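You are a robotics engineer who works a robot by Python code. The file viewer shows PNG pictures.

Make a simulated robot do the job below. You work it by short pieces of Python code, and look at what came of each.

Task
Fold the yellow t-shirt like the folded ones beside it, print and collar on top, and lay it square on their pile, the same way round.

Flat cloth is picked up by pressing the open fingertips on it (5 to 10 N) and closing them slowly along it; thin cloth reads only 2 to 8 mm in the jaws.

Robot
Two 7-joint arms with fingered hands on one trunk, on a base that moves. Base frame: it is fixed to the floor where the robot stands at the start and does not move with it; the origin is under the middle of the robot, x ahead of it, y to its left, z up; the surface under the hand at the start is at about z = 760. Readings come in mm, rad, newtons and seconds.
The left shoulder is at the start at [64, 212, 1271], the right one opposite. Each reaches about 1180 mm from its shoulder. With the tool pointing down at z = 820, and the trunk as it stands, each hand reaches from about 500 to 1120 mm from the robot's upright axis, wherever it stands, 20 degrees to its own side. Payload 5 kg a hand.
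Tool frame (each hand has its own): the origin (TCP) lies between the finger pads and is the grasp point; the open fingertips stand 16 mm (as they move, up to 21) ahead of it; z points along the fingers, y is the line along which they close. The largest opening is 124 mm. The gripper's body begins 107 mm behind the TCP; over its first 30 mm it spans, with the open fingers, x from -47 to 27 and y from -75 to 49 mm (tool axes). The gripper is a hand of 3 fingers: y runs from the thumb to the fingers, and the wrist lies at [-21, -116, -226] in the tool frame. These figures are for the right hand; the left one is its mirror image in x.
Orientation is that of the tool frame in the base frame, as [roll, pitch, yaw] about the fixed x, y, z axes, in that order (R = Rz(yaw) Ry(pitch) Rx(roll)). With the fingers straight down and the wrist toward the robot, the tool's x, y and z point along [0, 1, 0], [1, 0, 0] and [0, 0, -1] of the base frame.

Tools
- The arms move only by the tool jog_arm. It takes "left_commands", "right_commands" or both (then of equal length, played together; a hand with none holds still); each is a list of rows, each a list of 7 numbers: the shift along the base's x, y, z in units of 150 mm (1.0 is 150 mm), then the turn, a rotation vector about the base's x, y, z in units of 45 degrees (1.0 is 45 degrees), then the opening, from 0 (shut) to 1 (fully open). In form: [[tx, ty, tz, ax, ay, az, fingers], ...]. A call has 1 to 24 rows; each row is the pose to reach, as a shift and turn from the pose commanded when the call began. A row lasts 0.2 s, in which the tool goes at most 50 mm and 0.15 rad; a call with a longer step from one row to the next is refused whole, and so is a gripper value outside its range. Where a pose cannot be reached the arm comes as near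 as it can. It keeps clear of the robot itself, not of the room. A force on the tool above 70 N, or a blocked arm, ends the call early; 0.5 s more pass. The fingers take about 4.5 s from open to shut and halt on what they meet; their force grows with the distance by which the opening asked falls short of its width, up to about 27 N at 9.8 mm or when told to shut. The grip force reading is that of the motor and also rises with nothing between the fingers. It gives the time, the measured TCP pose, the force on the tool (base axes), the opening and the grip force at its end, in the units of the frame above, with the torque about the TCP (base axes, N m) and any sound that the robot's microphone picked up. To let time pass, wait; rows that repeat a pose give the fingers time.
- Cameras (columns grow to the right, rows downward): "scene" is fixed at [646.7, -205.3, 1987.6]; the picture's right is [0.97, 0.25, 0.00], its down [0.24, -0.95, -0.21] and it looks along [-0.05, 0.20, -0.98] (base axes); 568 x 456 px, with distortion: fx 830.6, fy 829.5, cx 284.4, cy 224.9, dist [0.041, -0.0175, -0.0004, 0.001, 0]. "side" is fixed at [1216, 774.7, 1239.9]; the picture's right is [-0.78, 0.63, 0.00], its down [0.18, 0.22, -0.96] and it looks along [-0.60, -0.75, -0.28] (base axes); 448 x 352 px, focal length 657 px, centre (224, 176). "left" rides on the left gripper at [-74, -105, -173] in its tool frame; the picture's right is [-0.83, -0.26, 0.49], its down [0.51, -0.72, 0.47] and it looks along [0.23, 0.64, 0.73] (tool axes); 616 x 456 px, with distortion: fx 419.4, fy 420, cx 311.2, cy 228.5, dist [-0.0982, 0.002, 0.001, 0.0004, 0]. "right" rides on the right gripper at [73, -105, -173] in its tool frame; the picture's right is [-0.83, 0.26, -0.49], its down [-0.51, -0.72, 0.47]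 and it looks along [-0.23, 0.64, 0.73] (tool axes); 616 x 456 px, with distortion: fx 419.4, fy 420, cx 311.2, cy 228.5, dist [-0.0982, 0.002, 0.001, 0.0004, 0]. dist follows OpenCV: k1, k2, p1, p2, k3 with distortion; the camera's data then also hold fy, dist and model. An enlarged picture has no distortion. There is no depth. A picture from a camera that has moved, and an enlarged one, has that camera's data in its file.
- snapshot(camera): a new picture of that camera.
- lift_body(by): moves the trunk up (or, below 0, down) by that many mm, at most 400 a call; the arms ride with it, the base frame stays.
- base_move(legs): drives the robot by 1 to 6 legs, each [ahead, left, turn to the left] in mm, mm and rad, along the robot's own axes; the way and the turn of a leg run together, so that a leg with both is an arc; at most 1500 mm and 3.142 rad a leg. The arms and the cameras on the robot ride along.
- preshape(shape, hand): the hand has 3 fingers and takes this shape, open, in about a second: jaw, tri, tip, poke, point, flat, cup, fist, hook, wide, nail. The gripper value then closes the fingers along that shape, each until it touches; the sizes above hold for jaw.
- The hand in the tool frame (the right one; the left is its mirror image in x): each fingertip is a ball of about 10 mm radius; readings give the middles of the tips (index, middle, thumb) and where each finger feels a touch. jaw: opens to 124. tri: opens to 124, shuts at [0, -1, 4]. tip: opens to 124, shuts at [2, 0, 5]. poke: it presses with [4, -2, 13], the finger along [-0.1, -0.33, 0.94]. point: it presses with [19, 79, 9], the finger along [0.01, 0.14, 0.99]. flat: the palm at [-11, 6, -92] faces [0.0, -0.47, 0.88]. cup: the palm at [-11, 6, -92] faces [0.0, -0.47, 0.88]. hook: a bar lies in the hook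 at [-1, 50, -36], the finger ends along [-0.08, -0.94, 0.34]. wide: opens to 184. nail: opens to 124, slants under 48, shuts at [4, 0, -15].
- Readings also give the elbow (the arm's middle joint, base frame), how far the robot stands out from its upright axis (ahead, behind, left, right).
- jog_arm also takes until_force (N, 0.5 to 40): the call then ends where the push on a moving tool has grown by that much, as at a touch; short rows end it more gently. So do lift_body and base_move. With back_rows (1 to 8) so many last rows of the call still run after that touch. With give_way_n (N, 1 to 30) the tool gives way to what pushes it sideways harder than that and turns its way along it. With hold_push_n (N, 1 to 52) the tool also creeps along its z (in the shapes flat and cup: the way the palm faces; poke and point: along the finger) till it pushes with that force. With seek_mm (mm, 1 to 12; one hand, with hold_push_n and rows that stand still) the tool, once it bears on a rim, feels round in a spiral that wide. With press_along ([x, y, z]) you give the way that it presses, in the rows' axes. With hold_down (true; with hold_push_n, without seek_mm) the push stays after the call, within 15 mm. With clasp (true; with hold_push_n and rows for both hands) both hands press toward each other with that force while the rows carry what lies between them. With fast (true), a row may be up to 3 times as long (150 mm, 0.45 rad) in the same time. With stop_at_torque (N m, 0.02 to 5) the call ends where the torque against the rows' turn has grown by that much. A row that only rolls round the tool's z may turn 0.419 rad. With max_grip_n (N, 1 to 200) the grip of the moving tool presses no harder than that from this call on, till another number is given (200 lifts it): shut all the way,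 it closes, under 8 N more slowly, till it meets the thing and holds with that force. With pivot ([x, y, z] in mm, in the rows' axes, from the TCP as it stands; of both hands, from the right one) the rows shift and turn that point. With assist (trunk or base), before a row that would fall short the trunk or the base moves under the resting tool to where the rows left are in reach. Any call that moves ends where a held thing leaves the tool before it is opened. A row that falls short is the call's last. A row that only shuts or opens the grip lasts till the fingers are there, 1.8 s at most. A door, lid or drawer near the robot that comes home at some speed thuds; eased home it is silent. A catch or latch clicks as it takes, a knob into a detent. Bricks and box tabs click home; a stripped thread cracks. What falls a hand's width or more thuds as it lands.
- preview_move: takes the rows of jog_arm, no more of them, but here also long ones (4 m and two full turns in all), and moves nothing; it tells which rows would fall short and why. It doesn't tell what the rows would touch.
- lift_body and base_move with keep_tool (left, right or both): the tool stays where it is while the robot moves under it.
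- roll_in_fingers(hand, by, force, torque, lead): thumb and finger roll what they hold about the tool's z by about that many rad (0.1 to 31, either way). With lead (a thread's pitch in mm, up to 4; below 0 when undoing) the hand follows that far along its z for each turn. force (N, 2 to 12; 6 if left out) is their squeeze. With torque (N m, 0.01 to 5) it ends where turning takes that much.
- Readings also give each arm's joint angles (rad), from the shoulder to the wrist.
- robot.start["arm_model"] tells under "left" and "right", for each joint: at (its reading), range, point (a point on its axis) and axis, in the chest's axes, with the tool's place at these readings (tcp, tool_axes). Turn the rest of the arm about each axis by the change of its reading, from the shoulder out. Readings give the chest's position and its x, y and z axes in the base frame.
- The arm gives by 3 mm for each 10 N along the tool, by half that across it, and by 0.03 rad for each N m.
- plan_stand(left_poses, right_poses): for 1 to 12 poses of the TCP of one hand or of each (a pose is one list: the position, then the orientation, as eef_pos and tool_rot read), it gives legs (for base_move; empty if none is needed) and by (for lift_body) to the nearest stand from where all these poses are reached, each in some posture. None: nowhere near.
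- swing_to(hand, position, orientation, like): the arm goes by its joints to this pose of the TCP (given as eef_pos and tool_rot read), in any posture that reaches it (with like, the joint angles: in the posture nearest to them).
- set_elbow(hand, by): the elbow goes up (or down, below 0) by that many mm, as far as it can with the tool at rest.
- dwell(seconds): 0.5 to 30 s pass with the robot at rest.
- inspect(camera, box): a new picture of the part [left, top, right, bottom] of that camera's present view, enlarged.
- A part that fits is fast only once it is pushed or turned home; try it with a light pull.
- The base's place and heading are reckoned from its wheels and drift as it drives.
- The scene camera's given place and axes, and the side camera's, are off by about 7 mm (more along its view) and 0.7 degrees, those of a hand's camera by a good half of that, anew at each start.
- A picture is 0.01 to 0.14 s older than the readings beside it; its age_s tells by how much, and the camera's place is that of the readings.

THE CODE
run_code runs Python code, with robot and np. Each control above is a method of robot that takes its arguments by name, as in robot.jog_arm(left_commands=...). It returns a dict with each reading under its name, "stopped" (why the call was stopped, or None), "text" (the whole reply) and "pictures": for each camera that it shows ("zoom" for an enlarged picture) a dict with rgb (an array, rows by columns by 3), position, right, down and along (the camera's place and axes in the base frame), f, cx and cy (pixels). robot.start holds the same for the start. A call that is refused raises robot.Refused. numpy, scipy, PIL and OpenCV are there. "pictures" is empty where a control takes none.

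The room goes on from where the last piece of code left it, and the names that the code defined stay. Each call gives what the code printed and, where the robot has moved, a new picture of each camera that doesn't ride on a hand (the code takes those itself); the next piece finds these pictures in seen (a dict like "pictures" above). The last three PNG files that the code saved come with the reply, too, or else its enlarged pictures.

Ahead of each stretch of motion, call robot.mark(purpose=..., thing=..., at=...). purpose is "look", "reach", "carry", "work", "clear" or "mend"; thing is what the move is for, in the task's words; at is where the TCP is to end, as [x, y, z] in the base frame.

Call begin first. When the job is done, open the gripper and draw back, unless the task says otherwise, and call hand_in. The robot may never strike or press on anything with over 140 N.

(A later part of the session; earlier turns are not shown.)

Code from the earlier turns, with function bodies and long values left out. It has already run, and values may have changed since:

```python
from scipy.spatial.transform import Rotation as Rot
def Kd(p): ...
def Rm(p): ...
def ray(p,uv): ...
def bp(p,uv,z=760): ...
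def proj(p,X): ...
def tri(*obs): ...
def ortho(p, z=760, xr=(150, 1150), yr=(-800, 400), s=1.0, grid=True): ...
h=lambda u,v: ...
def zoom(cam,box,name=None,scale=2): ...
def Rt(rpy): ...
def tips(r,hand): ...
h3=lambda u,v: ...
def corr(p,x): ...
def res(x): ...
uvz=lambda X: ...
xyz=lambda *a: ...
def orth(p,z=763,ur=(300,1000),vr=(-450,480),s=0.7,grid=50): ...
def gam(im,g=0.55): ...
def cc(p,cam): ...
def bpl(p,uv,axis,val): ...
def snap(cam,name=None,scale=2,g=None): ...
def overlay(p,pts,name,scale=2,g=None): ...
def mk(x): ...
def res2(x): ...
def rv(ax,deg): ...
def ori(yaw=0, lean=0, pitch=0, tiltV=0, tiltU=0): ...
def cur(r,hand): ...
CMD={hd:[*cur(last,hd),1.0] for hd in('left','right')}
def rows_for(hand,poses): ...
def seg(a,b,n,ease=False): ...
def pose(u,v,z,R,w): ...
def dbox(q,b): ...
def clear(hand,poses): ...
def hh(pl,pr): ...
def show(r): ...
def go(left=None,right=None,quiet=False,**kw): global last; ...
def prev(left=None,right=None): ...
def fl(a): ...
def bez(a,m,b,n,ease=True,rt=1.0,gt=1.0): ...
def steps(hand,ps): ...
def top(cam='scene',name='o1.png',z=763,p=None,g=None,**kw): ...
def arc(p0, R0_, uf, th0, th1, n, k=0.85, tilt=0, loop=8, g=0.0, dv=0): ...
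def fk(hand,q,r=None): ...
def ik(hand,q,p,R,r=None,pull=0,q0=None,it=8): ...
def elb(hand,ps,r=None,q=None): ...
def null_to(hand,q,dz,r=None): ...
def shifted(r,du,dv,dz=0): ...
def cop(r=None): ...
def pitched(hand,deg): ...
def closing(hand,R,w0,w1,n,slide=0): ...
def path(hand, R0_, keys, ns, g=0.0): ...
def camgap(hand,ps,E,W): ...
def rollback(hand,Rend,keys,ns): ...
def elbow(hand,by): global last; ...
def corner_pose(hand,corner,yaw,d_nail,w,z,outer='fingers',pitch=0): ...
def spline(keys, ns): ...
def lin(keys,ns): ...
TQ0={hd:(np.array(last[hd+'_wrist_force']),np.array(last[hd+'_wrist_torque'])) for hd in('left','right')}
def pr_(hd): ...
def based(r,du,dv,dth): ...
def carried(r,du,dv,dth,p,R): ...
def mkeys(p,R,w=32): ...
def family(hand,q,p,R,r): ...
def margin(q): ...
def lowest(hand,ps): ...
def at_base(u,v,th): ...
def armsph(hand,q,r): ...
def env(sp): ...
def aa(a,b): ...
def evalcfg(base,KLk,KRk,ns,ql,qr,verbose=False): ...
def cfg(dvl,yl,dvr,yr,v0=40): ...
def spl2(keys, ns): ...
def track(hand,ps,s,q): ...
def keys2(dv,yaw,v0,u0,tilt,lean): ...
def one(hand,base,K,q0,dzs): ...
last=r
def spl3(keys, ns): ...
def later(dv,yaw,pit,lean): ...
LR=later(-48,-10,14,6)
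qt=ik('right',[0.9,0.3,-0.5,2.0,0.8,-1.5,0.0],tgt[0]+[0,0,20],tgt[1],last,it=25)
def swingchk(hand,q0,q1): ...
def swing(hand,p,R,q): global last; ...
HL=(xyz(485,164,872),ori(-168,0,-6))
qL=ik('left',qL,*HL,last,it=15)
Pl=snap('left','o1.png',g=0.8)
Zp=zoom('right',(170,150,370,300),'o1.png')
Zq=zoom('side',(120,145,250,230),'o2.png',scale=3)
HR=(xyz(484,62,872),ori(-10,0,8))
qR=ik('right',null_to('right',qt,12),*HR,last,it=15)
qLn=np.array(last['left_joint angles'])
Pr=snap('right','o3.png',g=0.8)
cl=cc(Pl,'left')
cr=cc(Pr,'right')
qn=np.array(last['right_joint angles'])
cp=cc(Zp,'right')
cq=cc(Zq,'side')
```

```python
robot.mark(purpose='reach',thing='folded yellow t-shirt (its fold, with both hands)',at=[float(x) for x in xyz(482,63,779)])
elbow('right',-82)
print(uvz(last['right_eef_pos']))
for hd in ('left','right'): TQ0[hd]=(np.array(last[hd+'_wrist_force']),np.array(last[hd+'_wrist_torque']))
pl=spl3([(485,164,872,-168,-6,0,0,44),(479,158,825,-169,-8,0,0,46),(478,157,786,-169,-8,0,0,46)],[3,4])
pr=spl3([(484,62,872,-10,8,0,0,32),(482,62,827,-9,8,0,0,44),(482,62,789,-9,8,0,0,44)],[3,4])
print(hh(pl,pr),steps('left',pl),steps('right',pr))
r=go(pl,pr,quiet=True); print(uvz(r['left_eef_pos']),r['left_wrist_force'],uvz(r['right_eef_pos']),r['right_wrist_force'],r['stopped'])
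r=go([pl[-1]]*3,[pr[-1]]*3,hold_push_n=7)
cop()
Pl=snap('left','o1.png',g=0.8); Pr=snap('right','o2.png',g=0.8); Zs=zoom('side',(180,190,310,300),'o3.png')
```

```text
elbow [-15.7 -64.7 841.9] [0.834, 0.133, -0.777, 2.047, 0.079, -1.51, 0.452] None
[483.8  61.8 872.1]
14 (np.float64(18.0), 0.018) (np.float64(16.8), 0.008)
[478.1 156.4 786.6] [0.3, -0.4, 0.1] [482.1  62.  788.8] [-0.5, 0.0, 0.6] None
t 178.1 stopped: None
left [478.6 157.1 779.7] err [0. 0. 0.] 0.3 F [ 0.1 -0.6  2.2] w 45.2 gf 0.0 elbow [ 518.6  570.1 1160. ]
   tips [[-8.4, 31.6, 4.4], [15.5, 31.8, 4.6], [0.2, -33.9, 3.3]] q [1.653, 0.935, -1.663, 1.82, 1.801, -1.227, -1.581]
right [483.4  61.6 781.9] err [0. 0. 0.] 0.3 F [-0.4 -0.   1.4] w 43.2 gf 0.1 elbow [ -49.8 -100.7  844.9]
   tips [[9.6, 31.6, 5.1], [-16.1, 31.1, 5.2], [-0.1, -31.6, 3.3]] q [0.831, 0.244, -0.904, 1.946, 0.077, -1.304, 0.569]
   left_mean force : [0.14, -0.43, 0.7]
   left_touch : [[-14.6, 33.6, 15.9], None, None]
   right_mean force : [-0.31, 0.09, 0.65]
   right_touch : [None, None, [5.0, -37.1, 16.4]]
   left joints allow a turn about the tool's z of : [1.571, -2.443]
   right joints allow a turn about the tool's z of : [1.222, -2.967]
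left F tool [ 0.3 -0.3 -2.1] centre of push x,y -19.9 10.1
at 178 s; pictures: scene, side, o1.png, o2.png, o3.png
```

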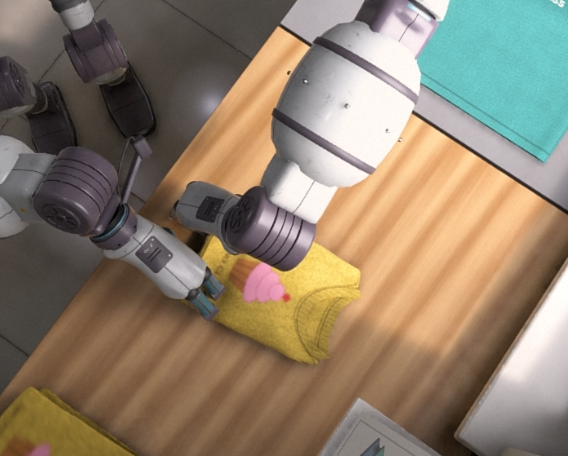

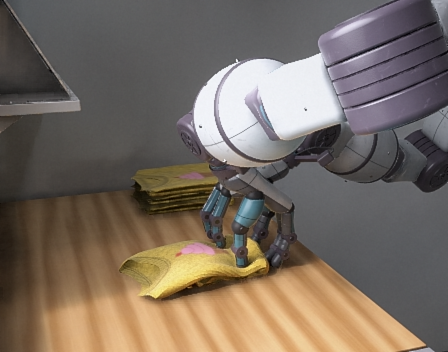

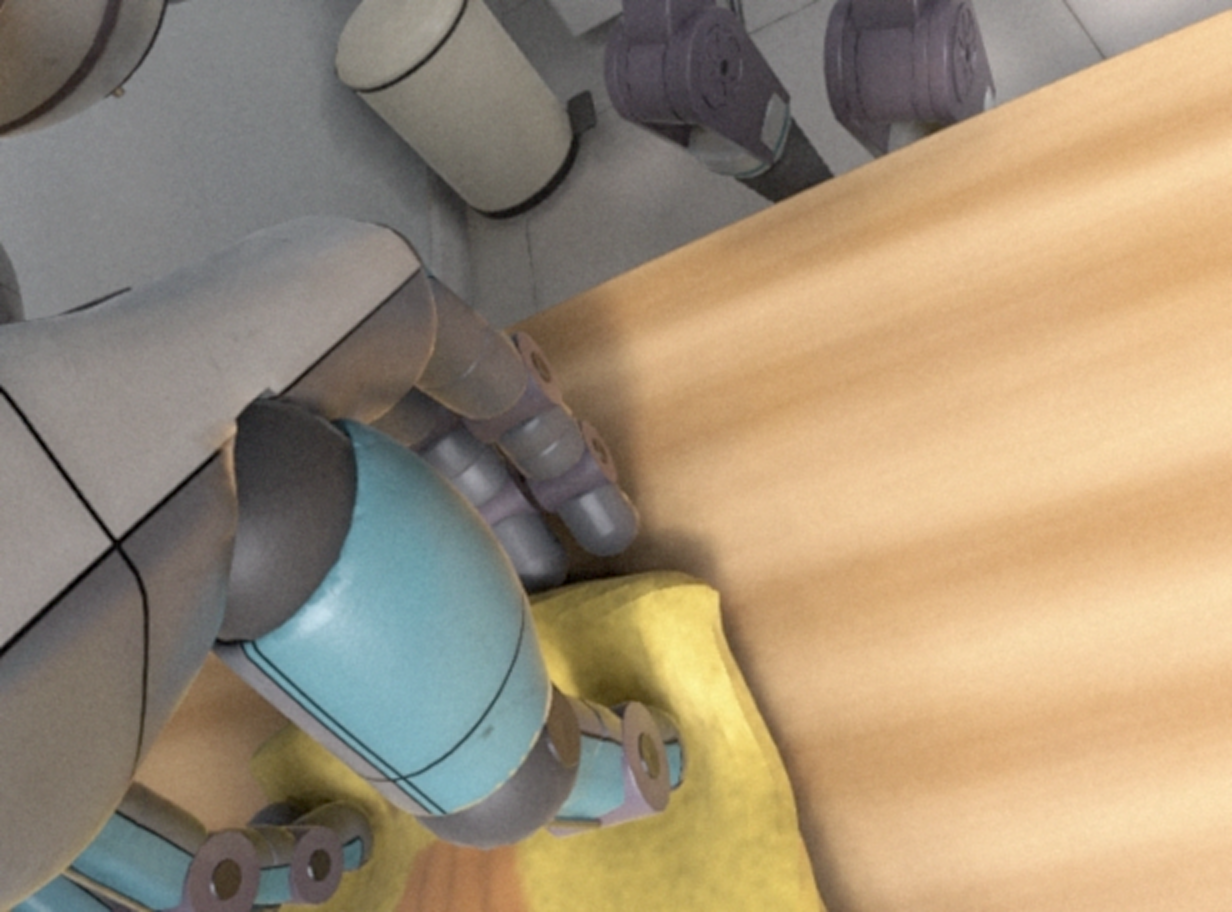

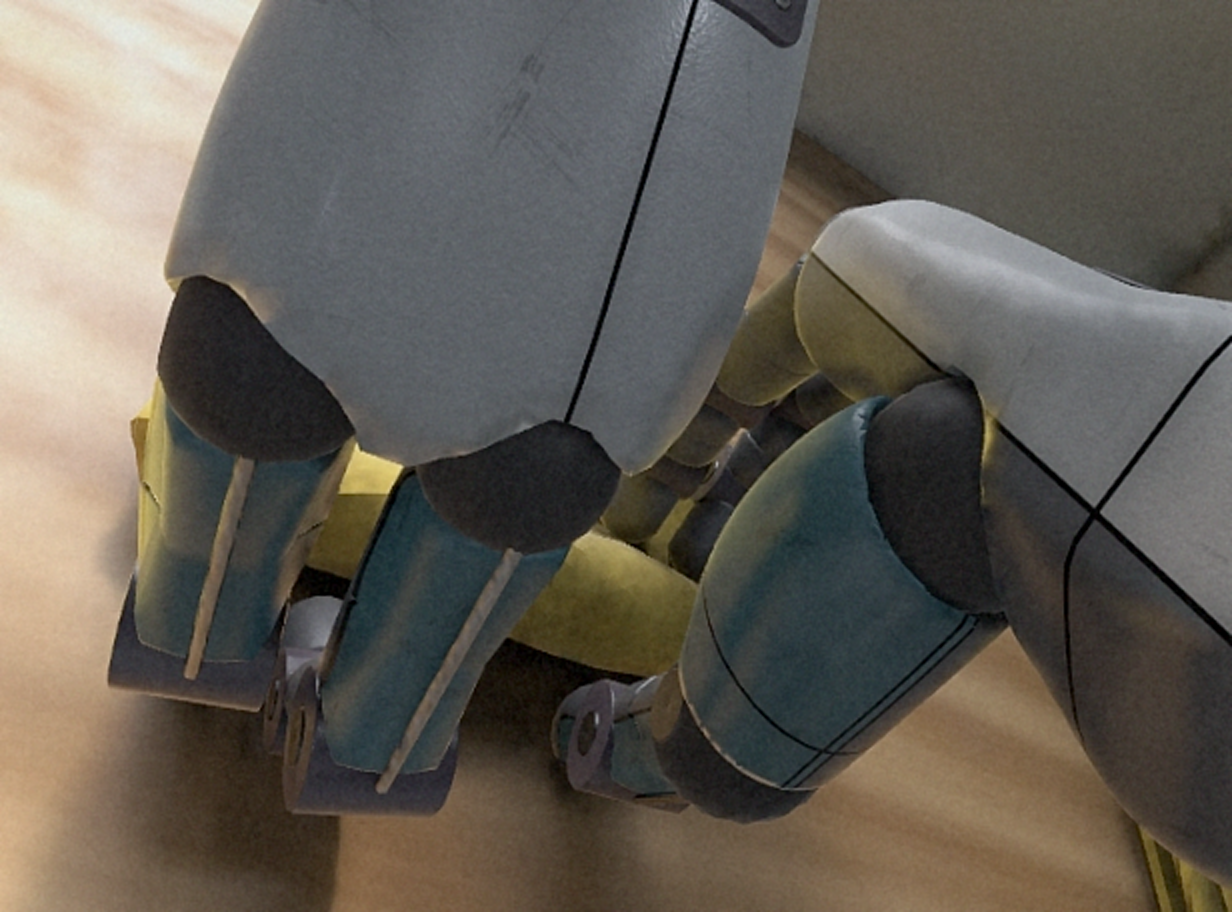

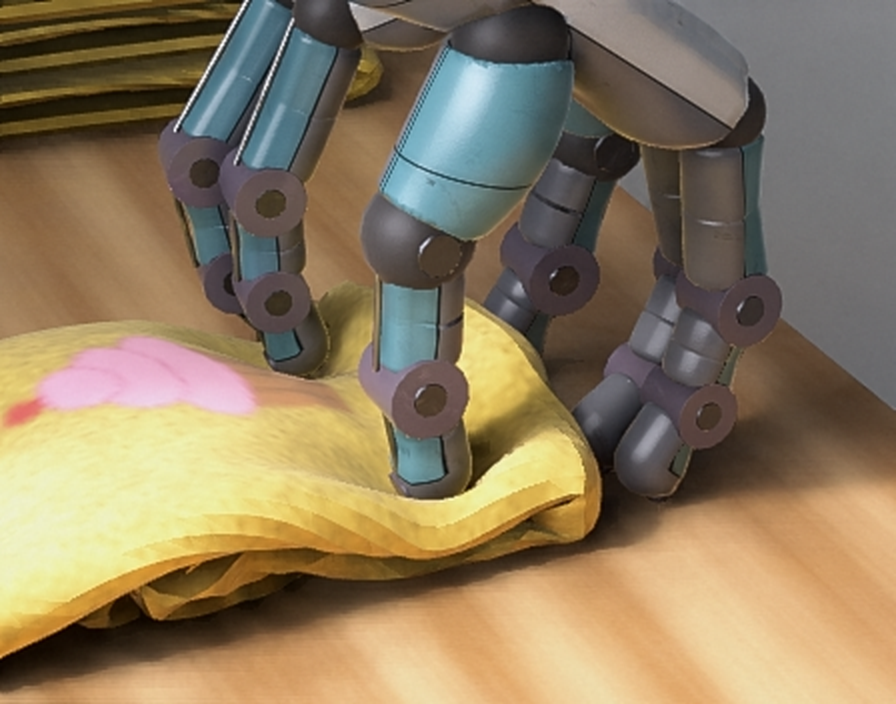

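```python
def scoop(hand,yaw,sg,w0,seq):
    p=CMD[hand][0]; y=ori(yaw)[:,1]
    return [(p+y*sg*(w0-w)/2,ori(yaw,0,sg*a),w/124) for a,w in seq]
pl=scoop('left',-169,-1,46,[(7.5,46),(7.5,46),(8,40),(9,33),(10,27),(11,22)])
pr=scoop('right',-9,1,44,[(7,44),(7,44),(7.5,39),(8.5,33),(9.5,27),(10.5,22)])
print(uvz(pl[-1][0]),uvz(pr[-1][0]),hh(pl,pr))
robot.mark(purpose='work',thing='folded yellow t-shirt (pinch its fold with both hands)',at=[float(x) for x in pr[-1][0]])
r=go(pl,pr,hold_push_n=7)
cop()
Pl=snap('left','o1.png',g=0.8); Pr=snap('right','o2.png',g=0.8); Zs=zoom('side',(180,190,310,300),'o3.png')
```

```text
[490.4 159.4 779.7] [494.2  59.9 781.9] 15
t 180.1 stopped: None
left [490.2 159.3 776.4] err [0. 0. 0.] 0.2 F [-1.1 -0.7  3.3] w 20.6 gf 9.6 elbow [ 520.5  568.4 1162.2]
   tips [[-8.5, 15.4, 2.7], [16.0, 17.0, 2.6], [-2.1, -9.2, -0.9]] q [1.658, 0.934, -1.669, 1.819, 1.751, -1.227, -1.559]
right [493.6  60.1 779.5] err [0. 0. 0.] 0.2 F [-1.5  0.6  4.8] w 20.6 gf 9.9 elbow [-51.8 -98.4 844. ]
   tips [[8.0, 15.4, 2.8], [-16.7, 17.7, 3.3], [2.8, -9.1, -0.2]] q [0.826, 0.243, -0.902, 1.927, 0.052, -1.248, 0.572]
   left joints allow a turn about the tool's z of : [1.396, -2.443]
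   right joints allow a turn about the tool's z of : [1.222, -2.967]
left F tool [ 0.2  0.6 -3.4] centre of push x,y -16.3 -12.3
right F tool [ 0.4 -0.3 -4.4] centre of push x,y 4.6 16.2
at 180 s; pictures: scene, side, o1.png, o2.png, o3.png
```

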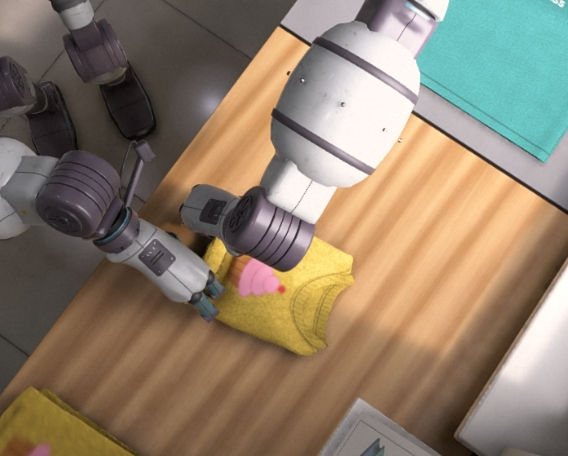

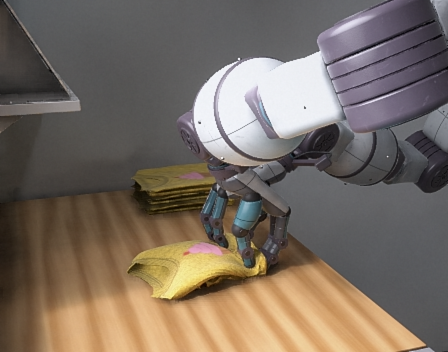

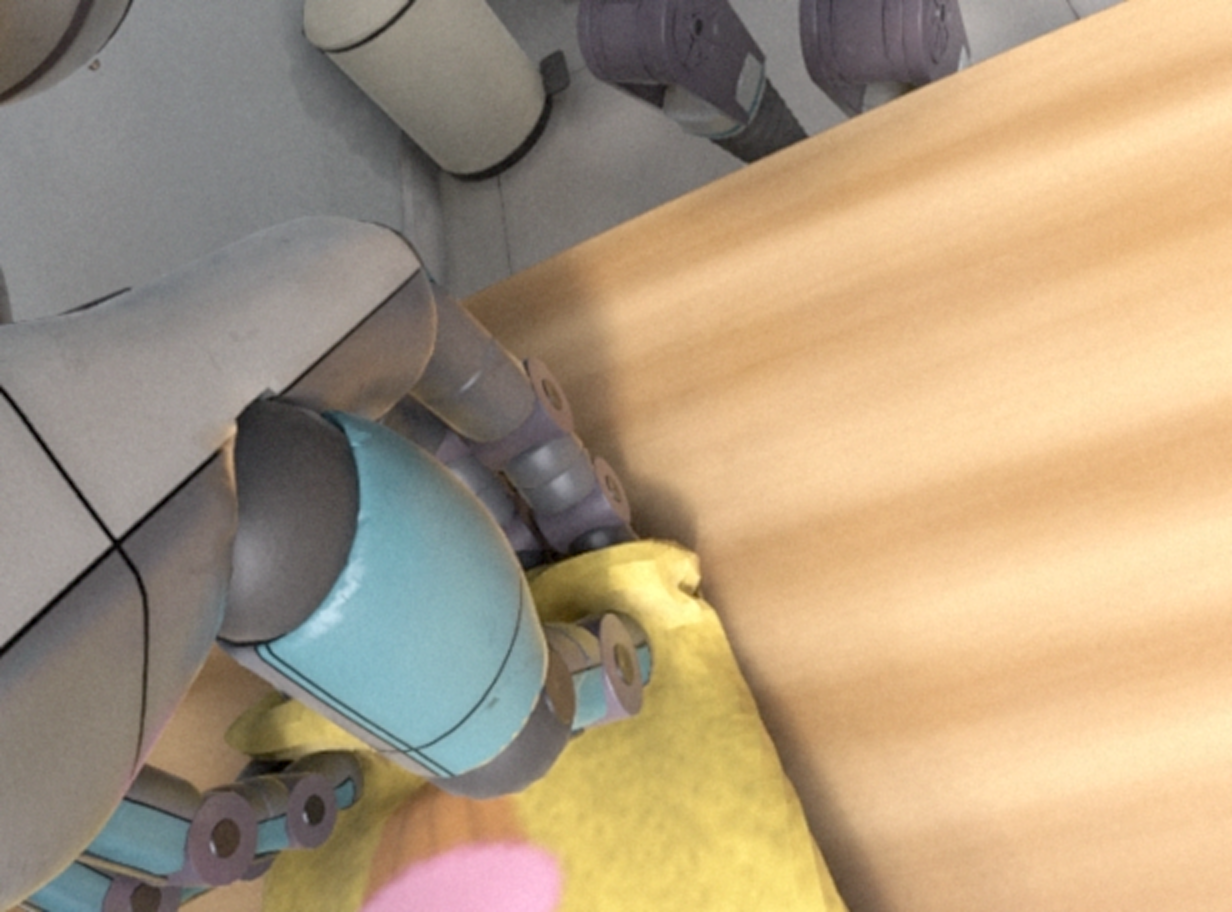

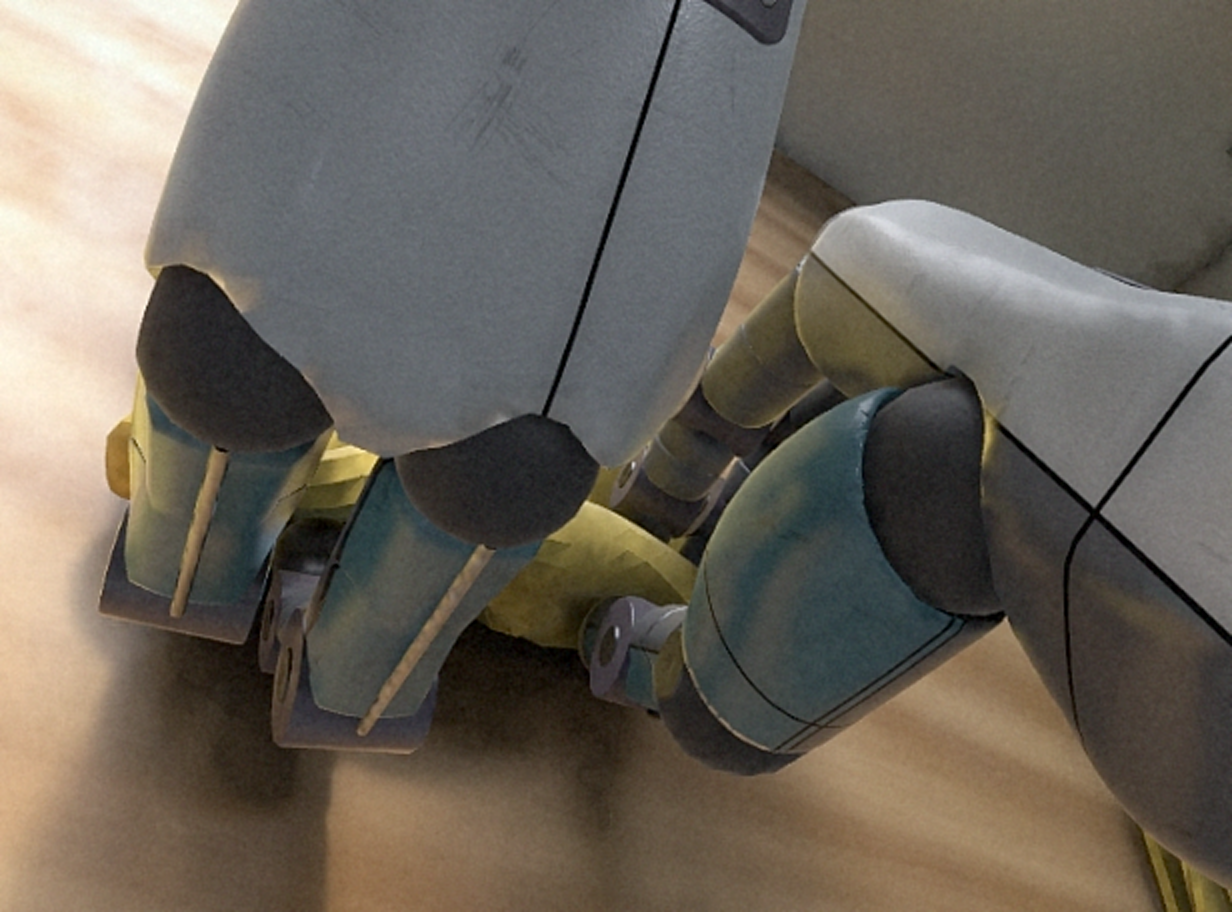

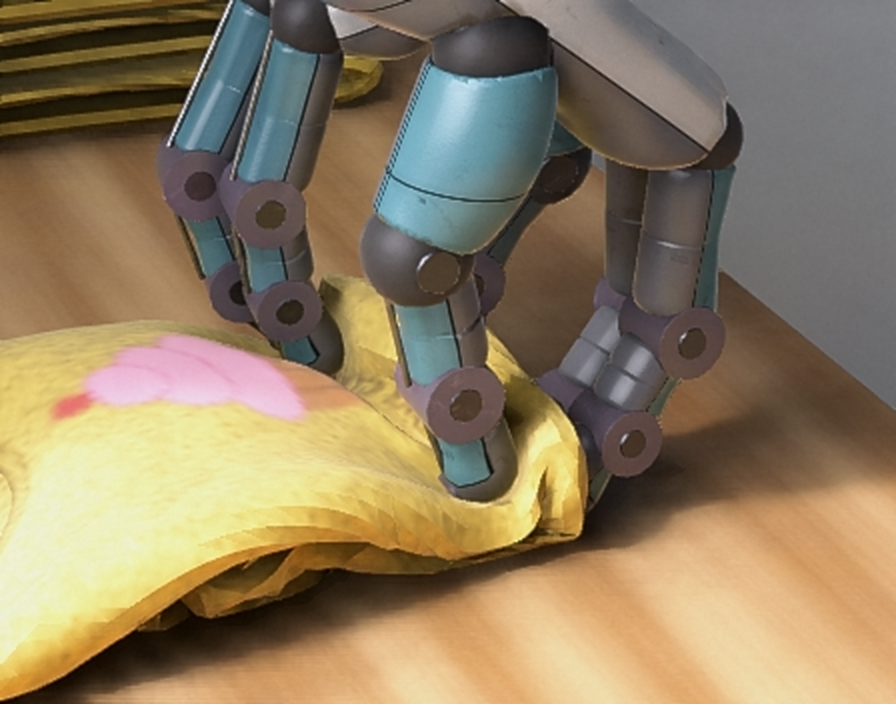

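```python
RL=CMD['left'][1]; RR=CMD['right'][1]
pl=closing('left',RL,21,0,4); pr=closing('right',RR,21,0,4)
pl+=[pl[-1]]*2; pr+=[pr[-1]]*2
r=go(pl,pr,hold_push_n=5)
for hd in ('left','right'): CMD[hd][0]=CMD[hd][0]-np.array([0,0,2.5])
Pl=snap('left','o1.png',g=0.8); Pr=snap('right','o2.png',g=0.8); Zs=zoom('side',(180,190,310,300),'o3.png')
```

```text
t 182.1 stopped: None
left [490.8 159.7 777.2] err [0. 0. 0.] 0.2 F [-0.7 -0.1  5.2] w 8.6 gf 26.9 elbow [ 519.9  569.4 1162. ]
   tips [[-8.4, 12.9, 5.5], [15.3, 12.2, 3.8], [-0.9, -10.2, 2.1]] q [1.66, 0.934, -1.669, 1.82, 1.751, -1.229, -1.56]
right [493.9  59.5 780.6] err [0. 0. 0.] 0.2 F [ 0.2 -0.8  5.6] w 8.8 gf 27.1 elbow [-51.7 -99.1 844. ]
   tips [[8.8, 13.5, 5.4], [-14.4, 13.1, 3.9], [2.3, -9.9, 1.8]] q [0.826, 0.243, -0.902, 1.929, 0.051, -1.248, 0.572]
   left_mean force : [-0.71, 0.08, 5.36]
   left_touch : [[-14.1, 14.6, 15.7], None, None]
   right_mean force : [0.01, -0.49, 5.43]
   left joints allow a turn about the tool's z of : [1.396, -2.443]
   right joints allow a turn about the tool's z of : [1.222, -2.967]
at 184 s; pictures: scene, side, o1.png, o2.png, o3.png
```

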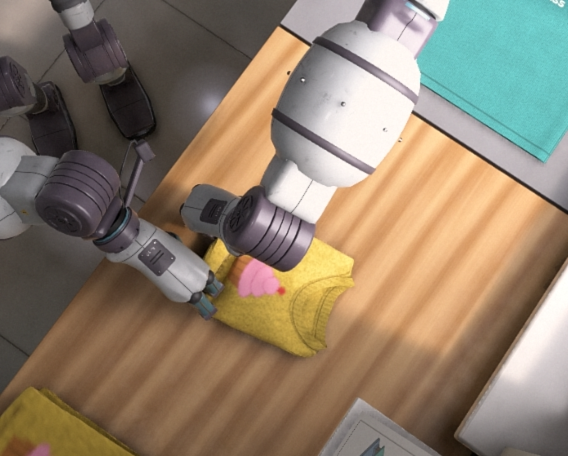

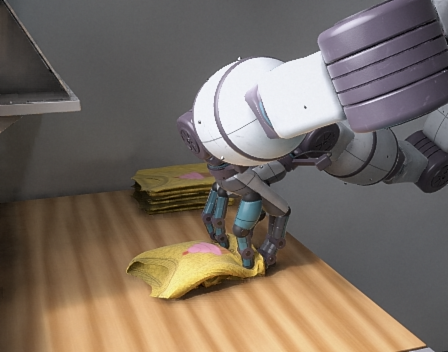

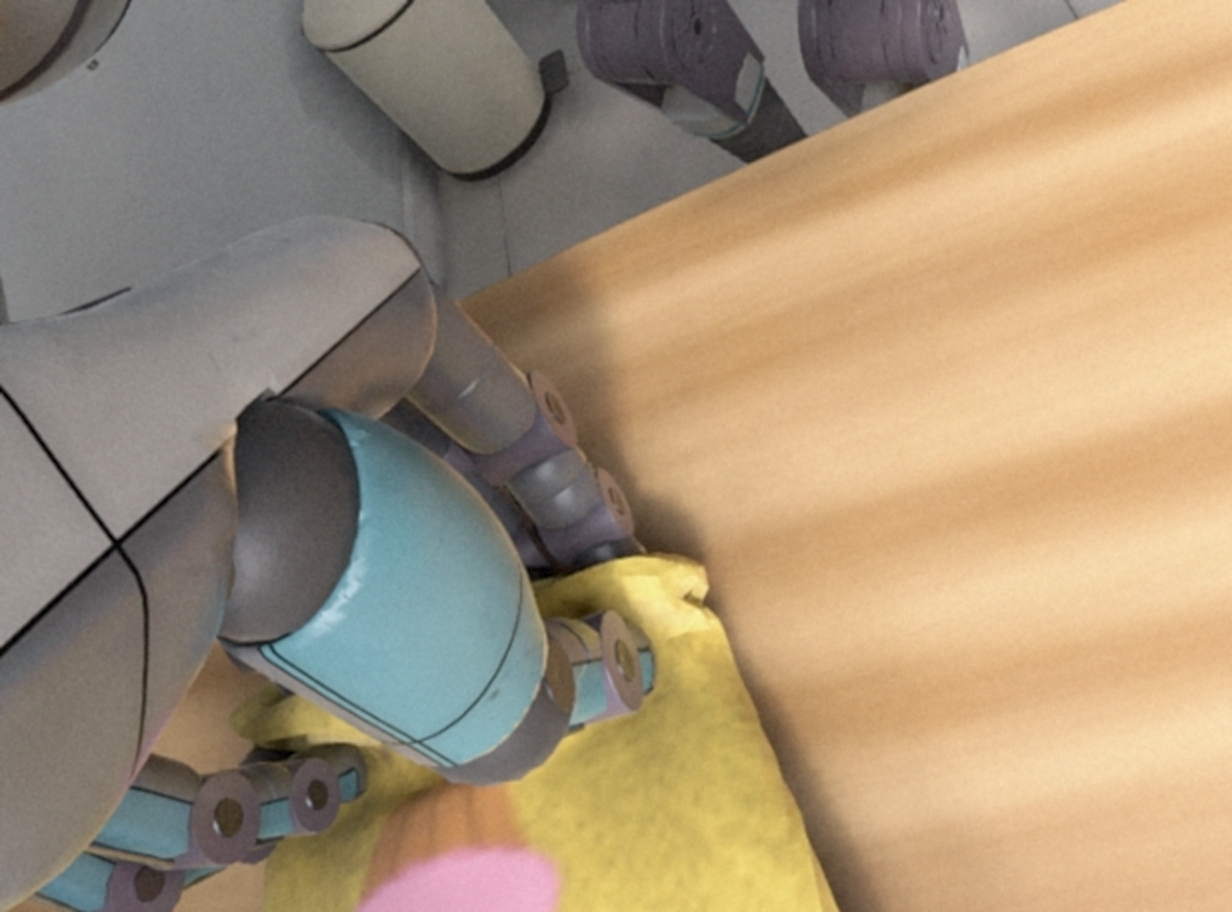

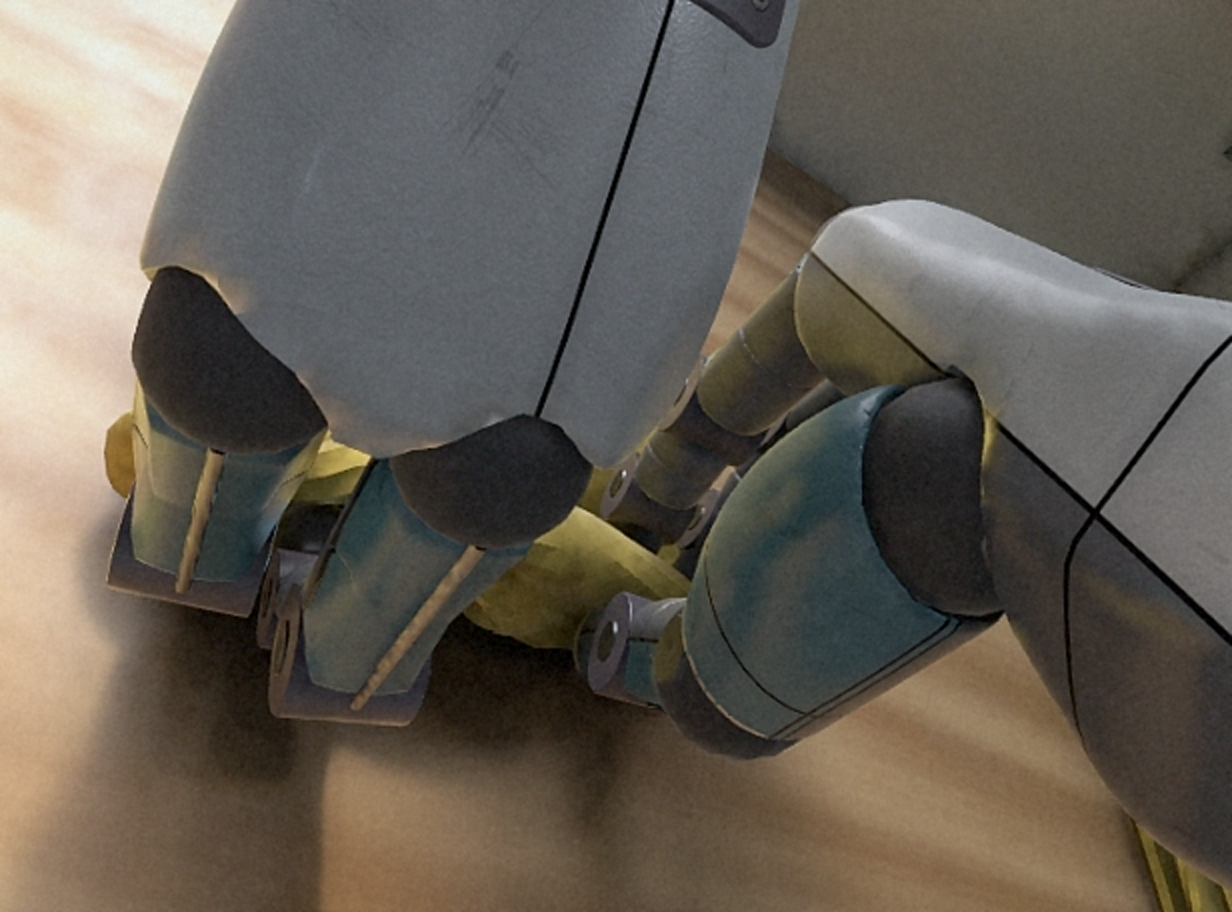

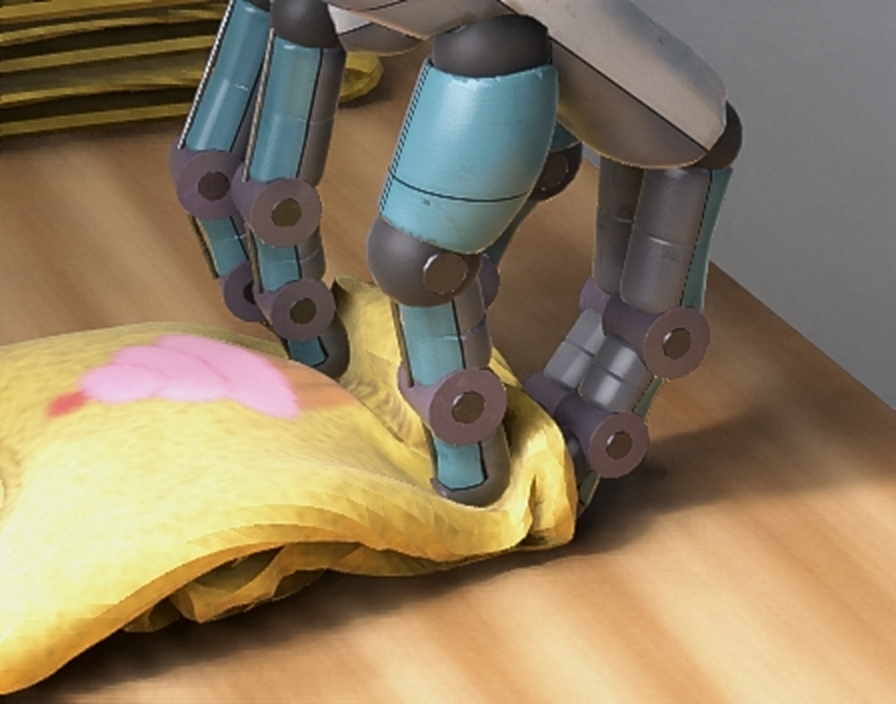

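```python
l0=uvz(CMD['left'][0]); r0=uvz(CMD['right'][0])
KL=[(*l0,-169,-11,0,0,0),(493,160,795,-169,-11,0,0,0),(535,160,910,-170,-10,0,-2,0),(585,150,1005,-171,-10,0,-4,0),(600,110,1062,-171,-10,0,-5,0)]
KR=[(*r0,-9,10.5,0,0,0),(496,59,798,-9,10.5,0,0,0),(537,57,913,-9,10,0,-1,0),(587,46,1008,-9,10,0,-2,0),(602,6,1065,-9,10,0,-3,0)]
ns_=[2,5,4,3]; PL=spl3(KL,ns_); PR=spl3(KR,ns_)
print(steps('left',PL),steps('right',PR),hh(PL,PR))
EL,QL,WL=elb('left',PL); ER,QR,WR=elb('right',PR)
print(camgap('left',PL,EL,WL),EL[-1].round(),ER[-1].round(),QR[-1].round(2),env(armsph('left',QL[-1],last)),env(armsph('right',QR[-1],last)))
prev(PL,PR)
robot.mark(purpose='carry',thing='folded yellow t-shirt (to the pile)',at=[float(x) for x in xyz(402,-312,850)])
r=go(PL,PR)
Pl=snap('left','o1.png',g=0.8); Pr=snap('right','o2.png',g=0.8); Zs=zoom('side',(70,60,300,290),'o3.png')
```

```text
(np.float64(28.6), 0.012) (np.float64(28.6), 0.006) 18
[81, 80, 78, 76, 74, 72, 69, 67, 65, 63, 61, 59, 57, 55] [ 539.  541. 1268.] [ 144. -126.  978.] [ 1.3  0.1 -0.7  1.8  0.3 -1.6  0.4] ('poster2', 118) ('shelf', 104)
every row is in reach
left fingertips at the last pose, as now bent (base frame): [[593.0, -82.0, 1054.0], [590.0, -105.0, 1058.0], [614.0, -92.0, 1062.0]]
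right fingertips at the last pose, as now bent (base frame): [[589.0, -188.0, 1062.0], [577.0, -211.0, 1064.0], [564.0, -184.0, 1061.0]]
t 191.2 stopped: None
left [ 600.2  110.  1062.2] err [ 0.2 -0.   0.2] 0.4 F [ 0.4 -0.7 -0.3] w 8.6 gf 27.0 elbow [ 539.6  540.  1266. ]
   tips [[-7.4, 12.8, 3.9], [15.1, 11.4, 4.0], [-0.9, -10.2, 2.1]] q [1.972, 0.895, -1.464, 1.628, 2.046, -1.613, -1.634]
right [ 602.2    6.5 1064.5] err [ 0.2  0.5 -0.5] 0.2 F [-0.5  0.7  0.2] w 8.4 gf 27.3 elbow [ 138.4 -181.  1020.9]
   tips [[10.3, 14.3, 5.1], [-15.7, 13.2, 4.1], [2.3, -9.9, 1.8]] q [1.396, 0.155, -0.869, 1.822, 0.424, -1.585, 0.593]
   left joints allow a turn about the tool's z of : [1.571, -2.618]
   right joints allow a turn about the tool's z of : [0.873, -3.142]
at 193 s; pictures: scene, side, o1.png, o2.png, o3.png
```

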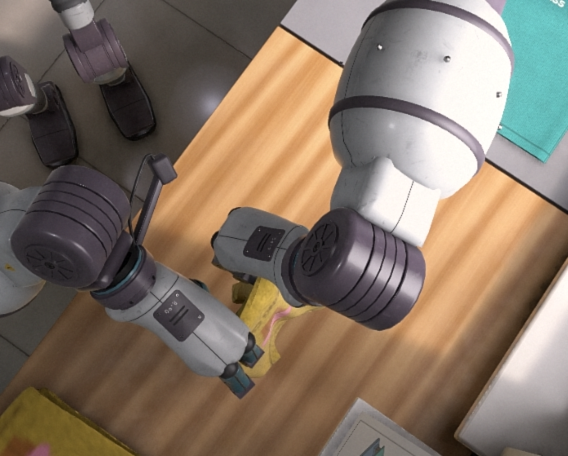

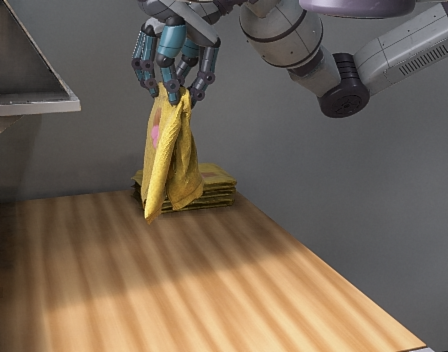

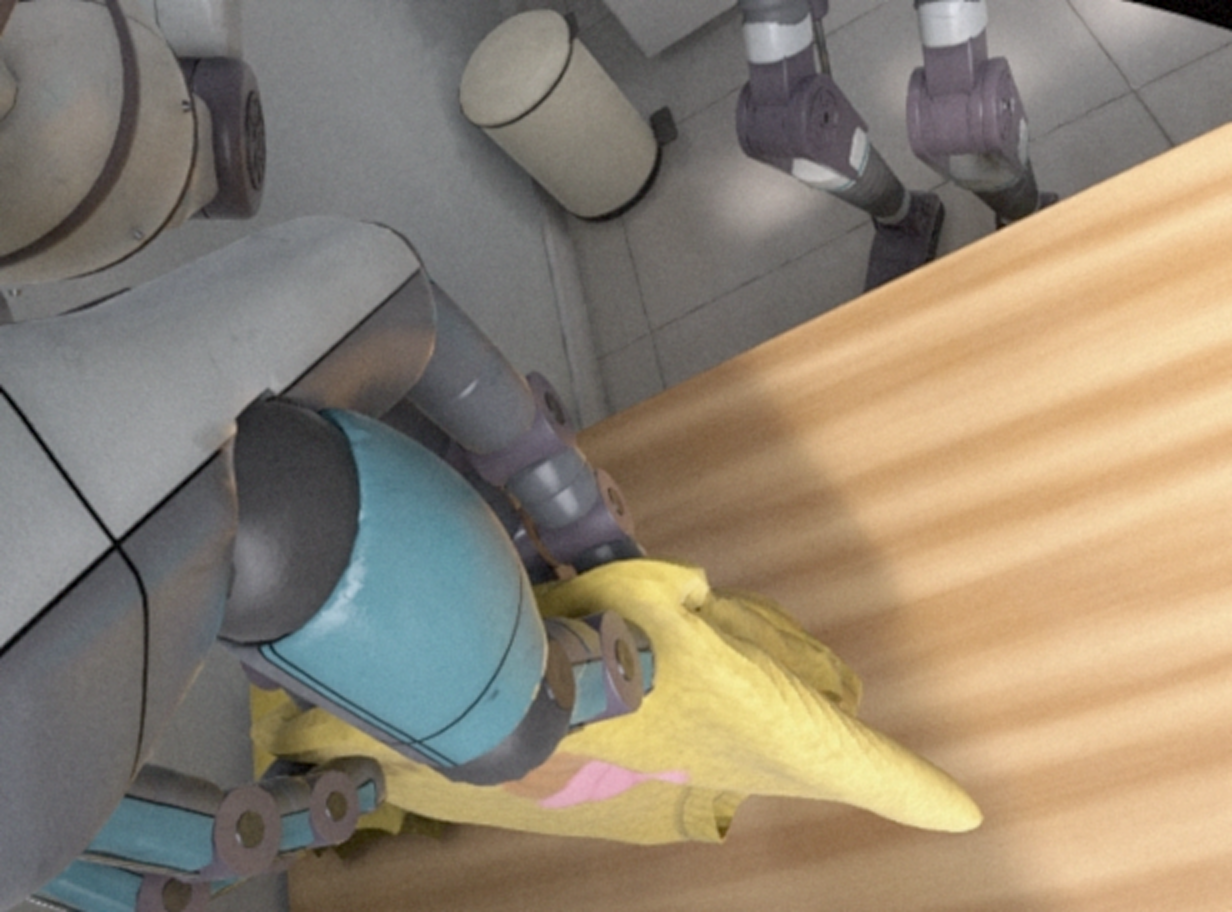

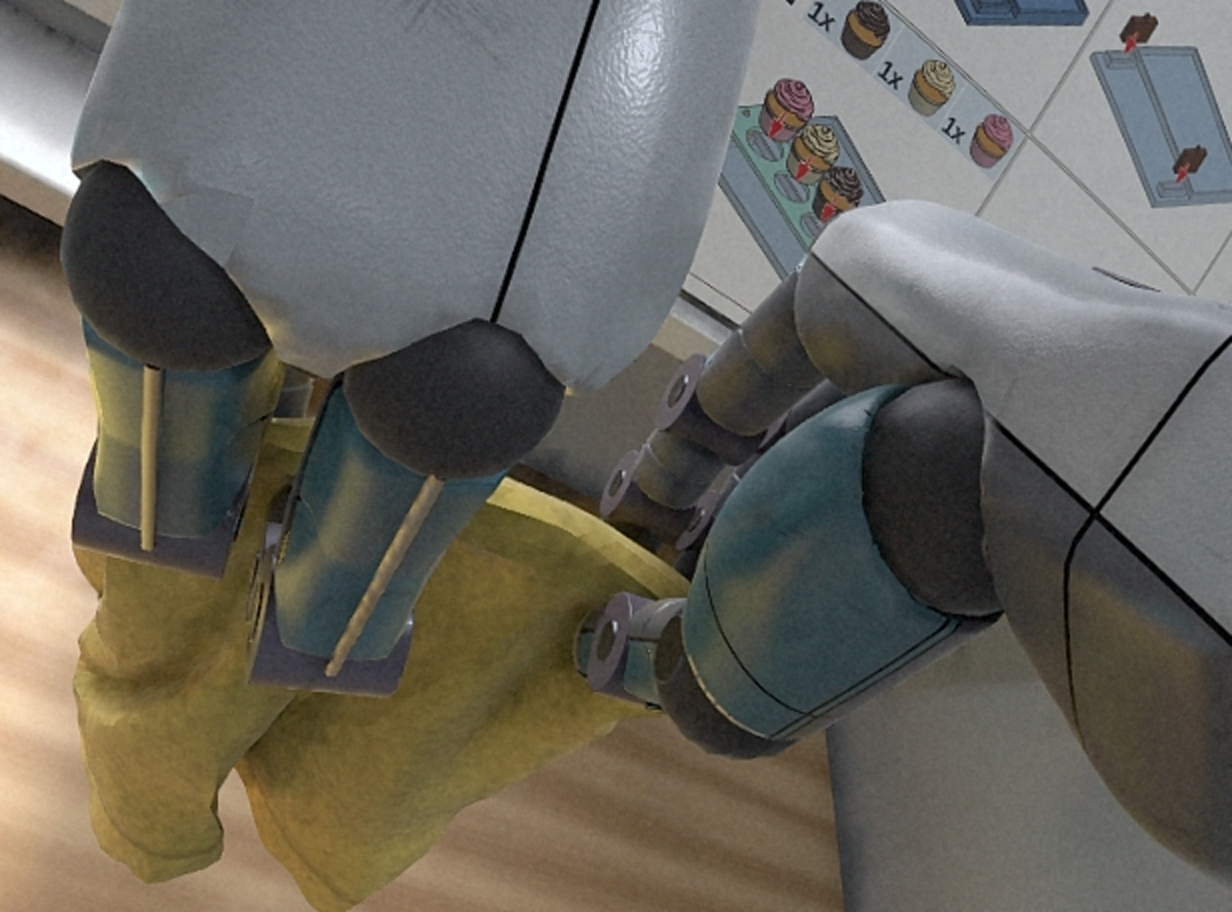

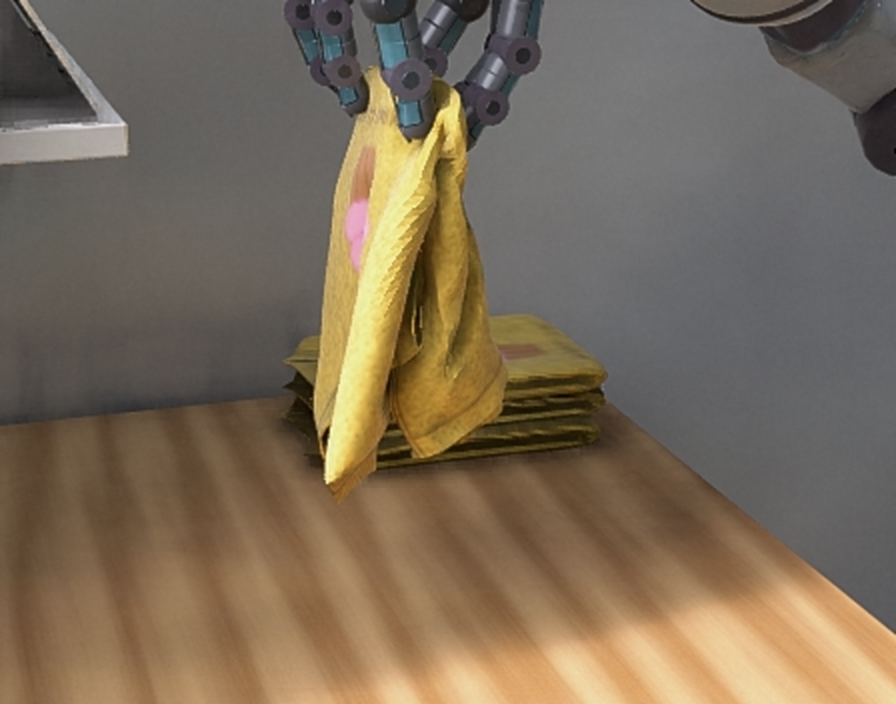

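```python
Zr=zoom('right',(20,250,290,455),'o1.png'); Zs=zoom('side',(125,130,235,230),'o2.png',scale=3); Za=zoom('scene',(205,260,325,385),'o3.png')
```

```text
at 193 s; pictures: o1.png, o2.png, o3.png
```

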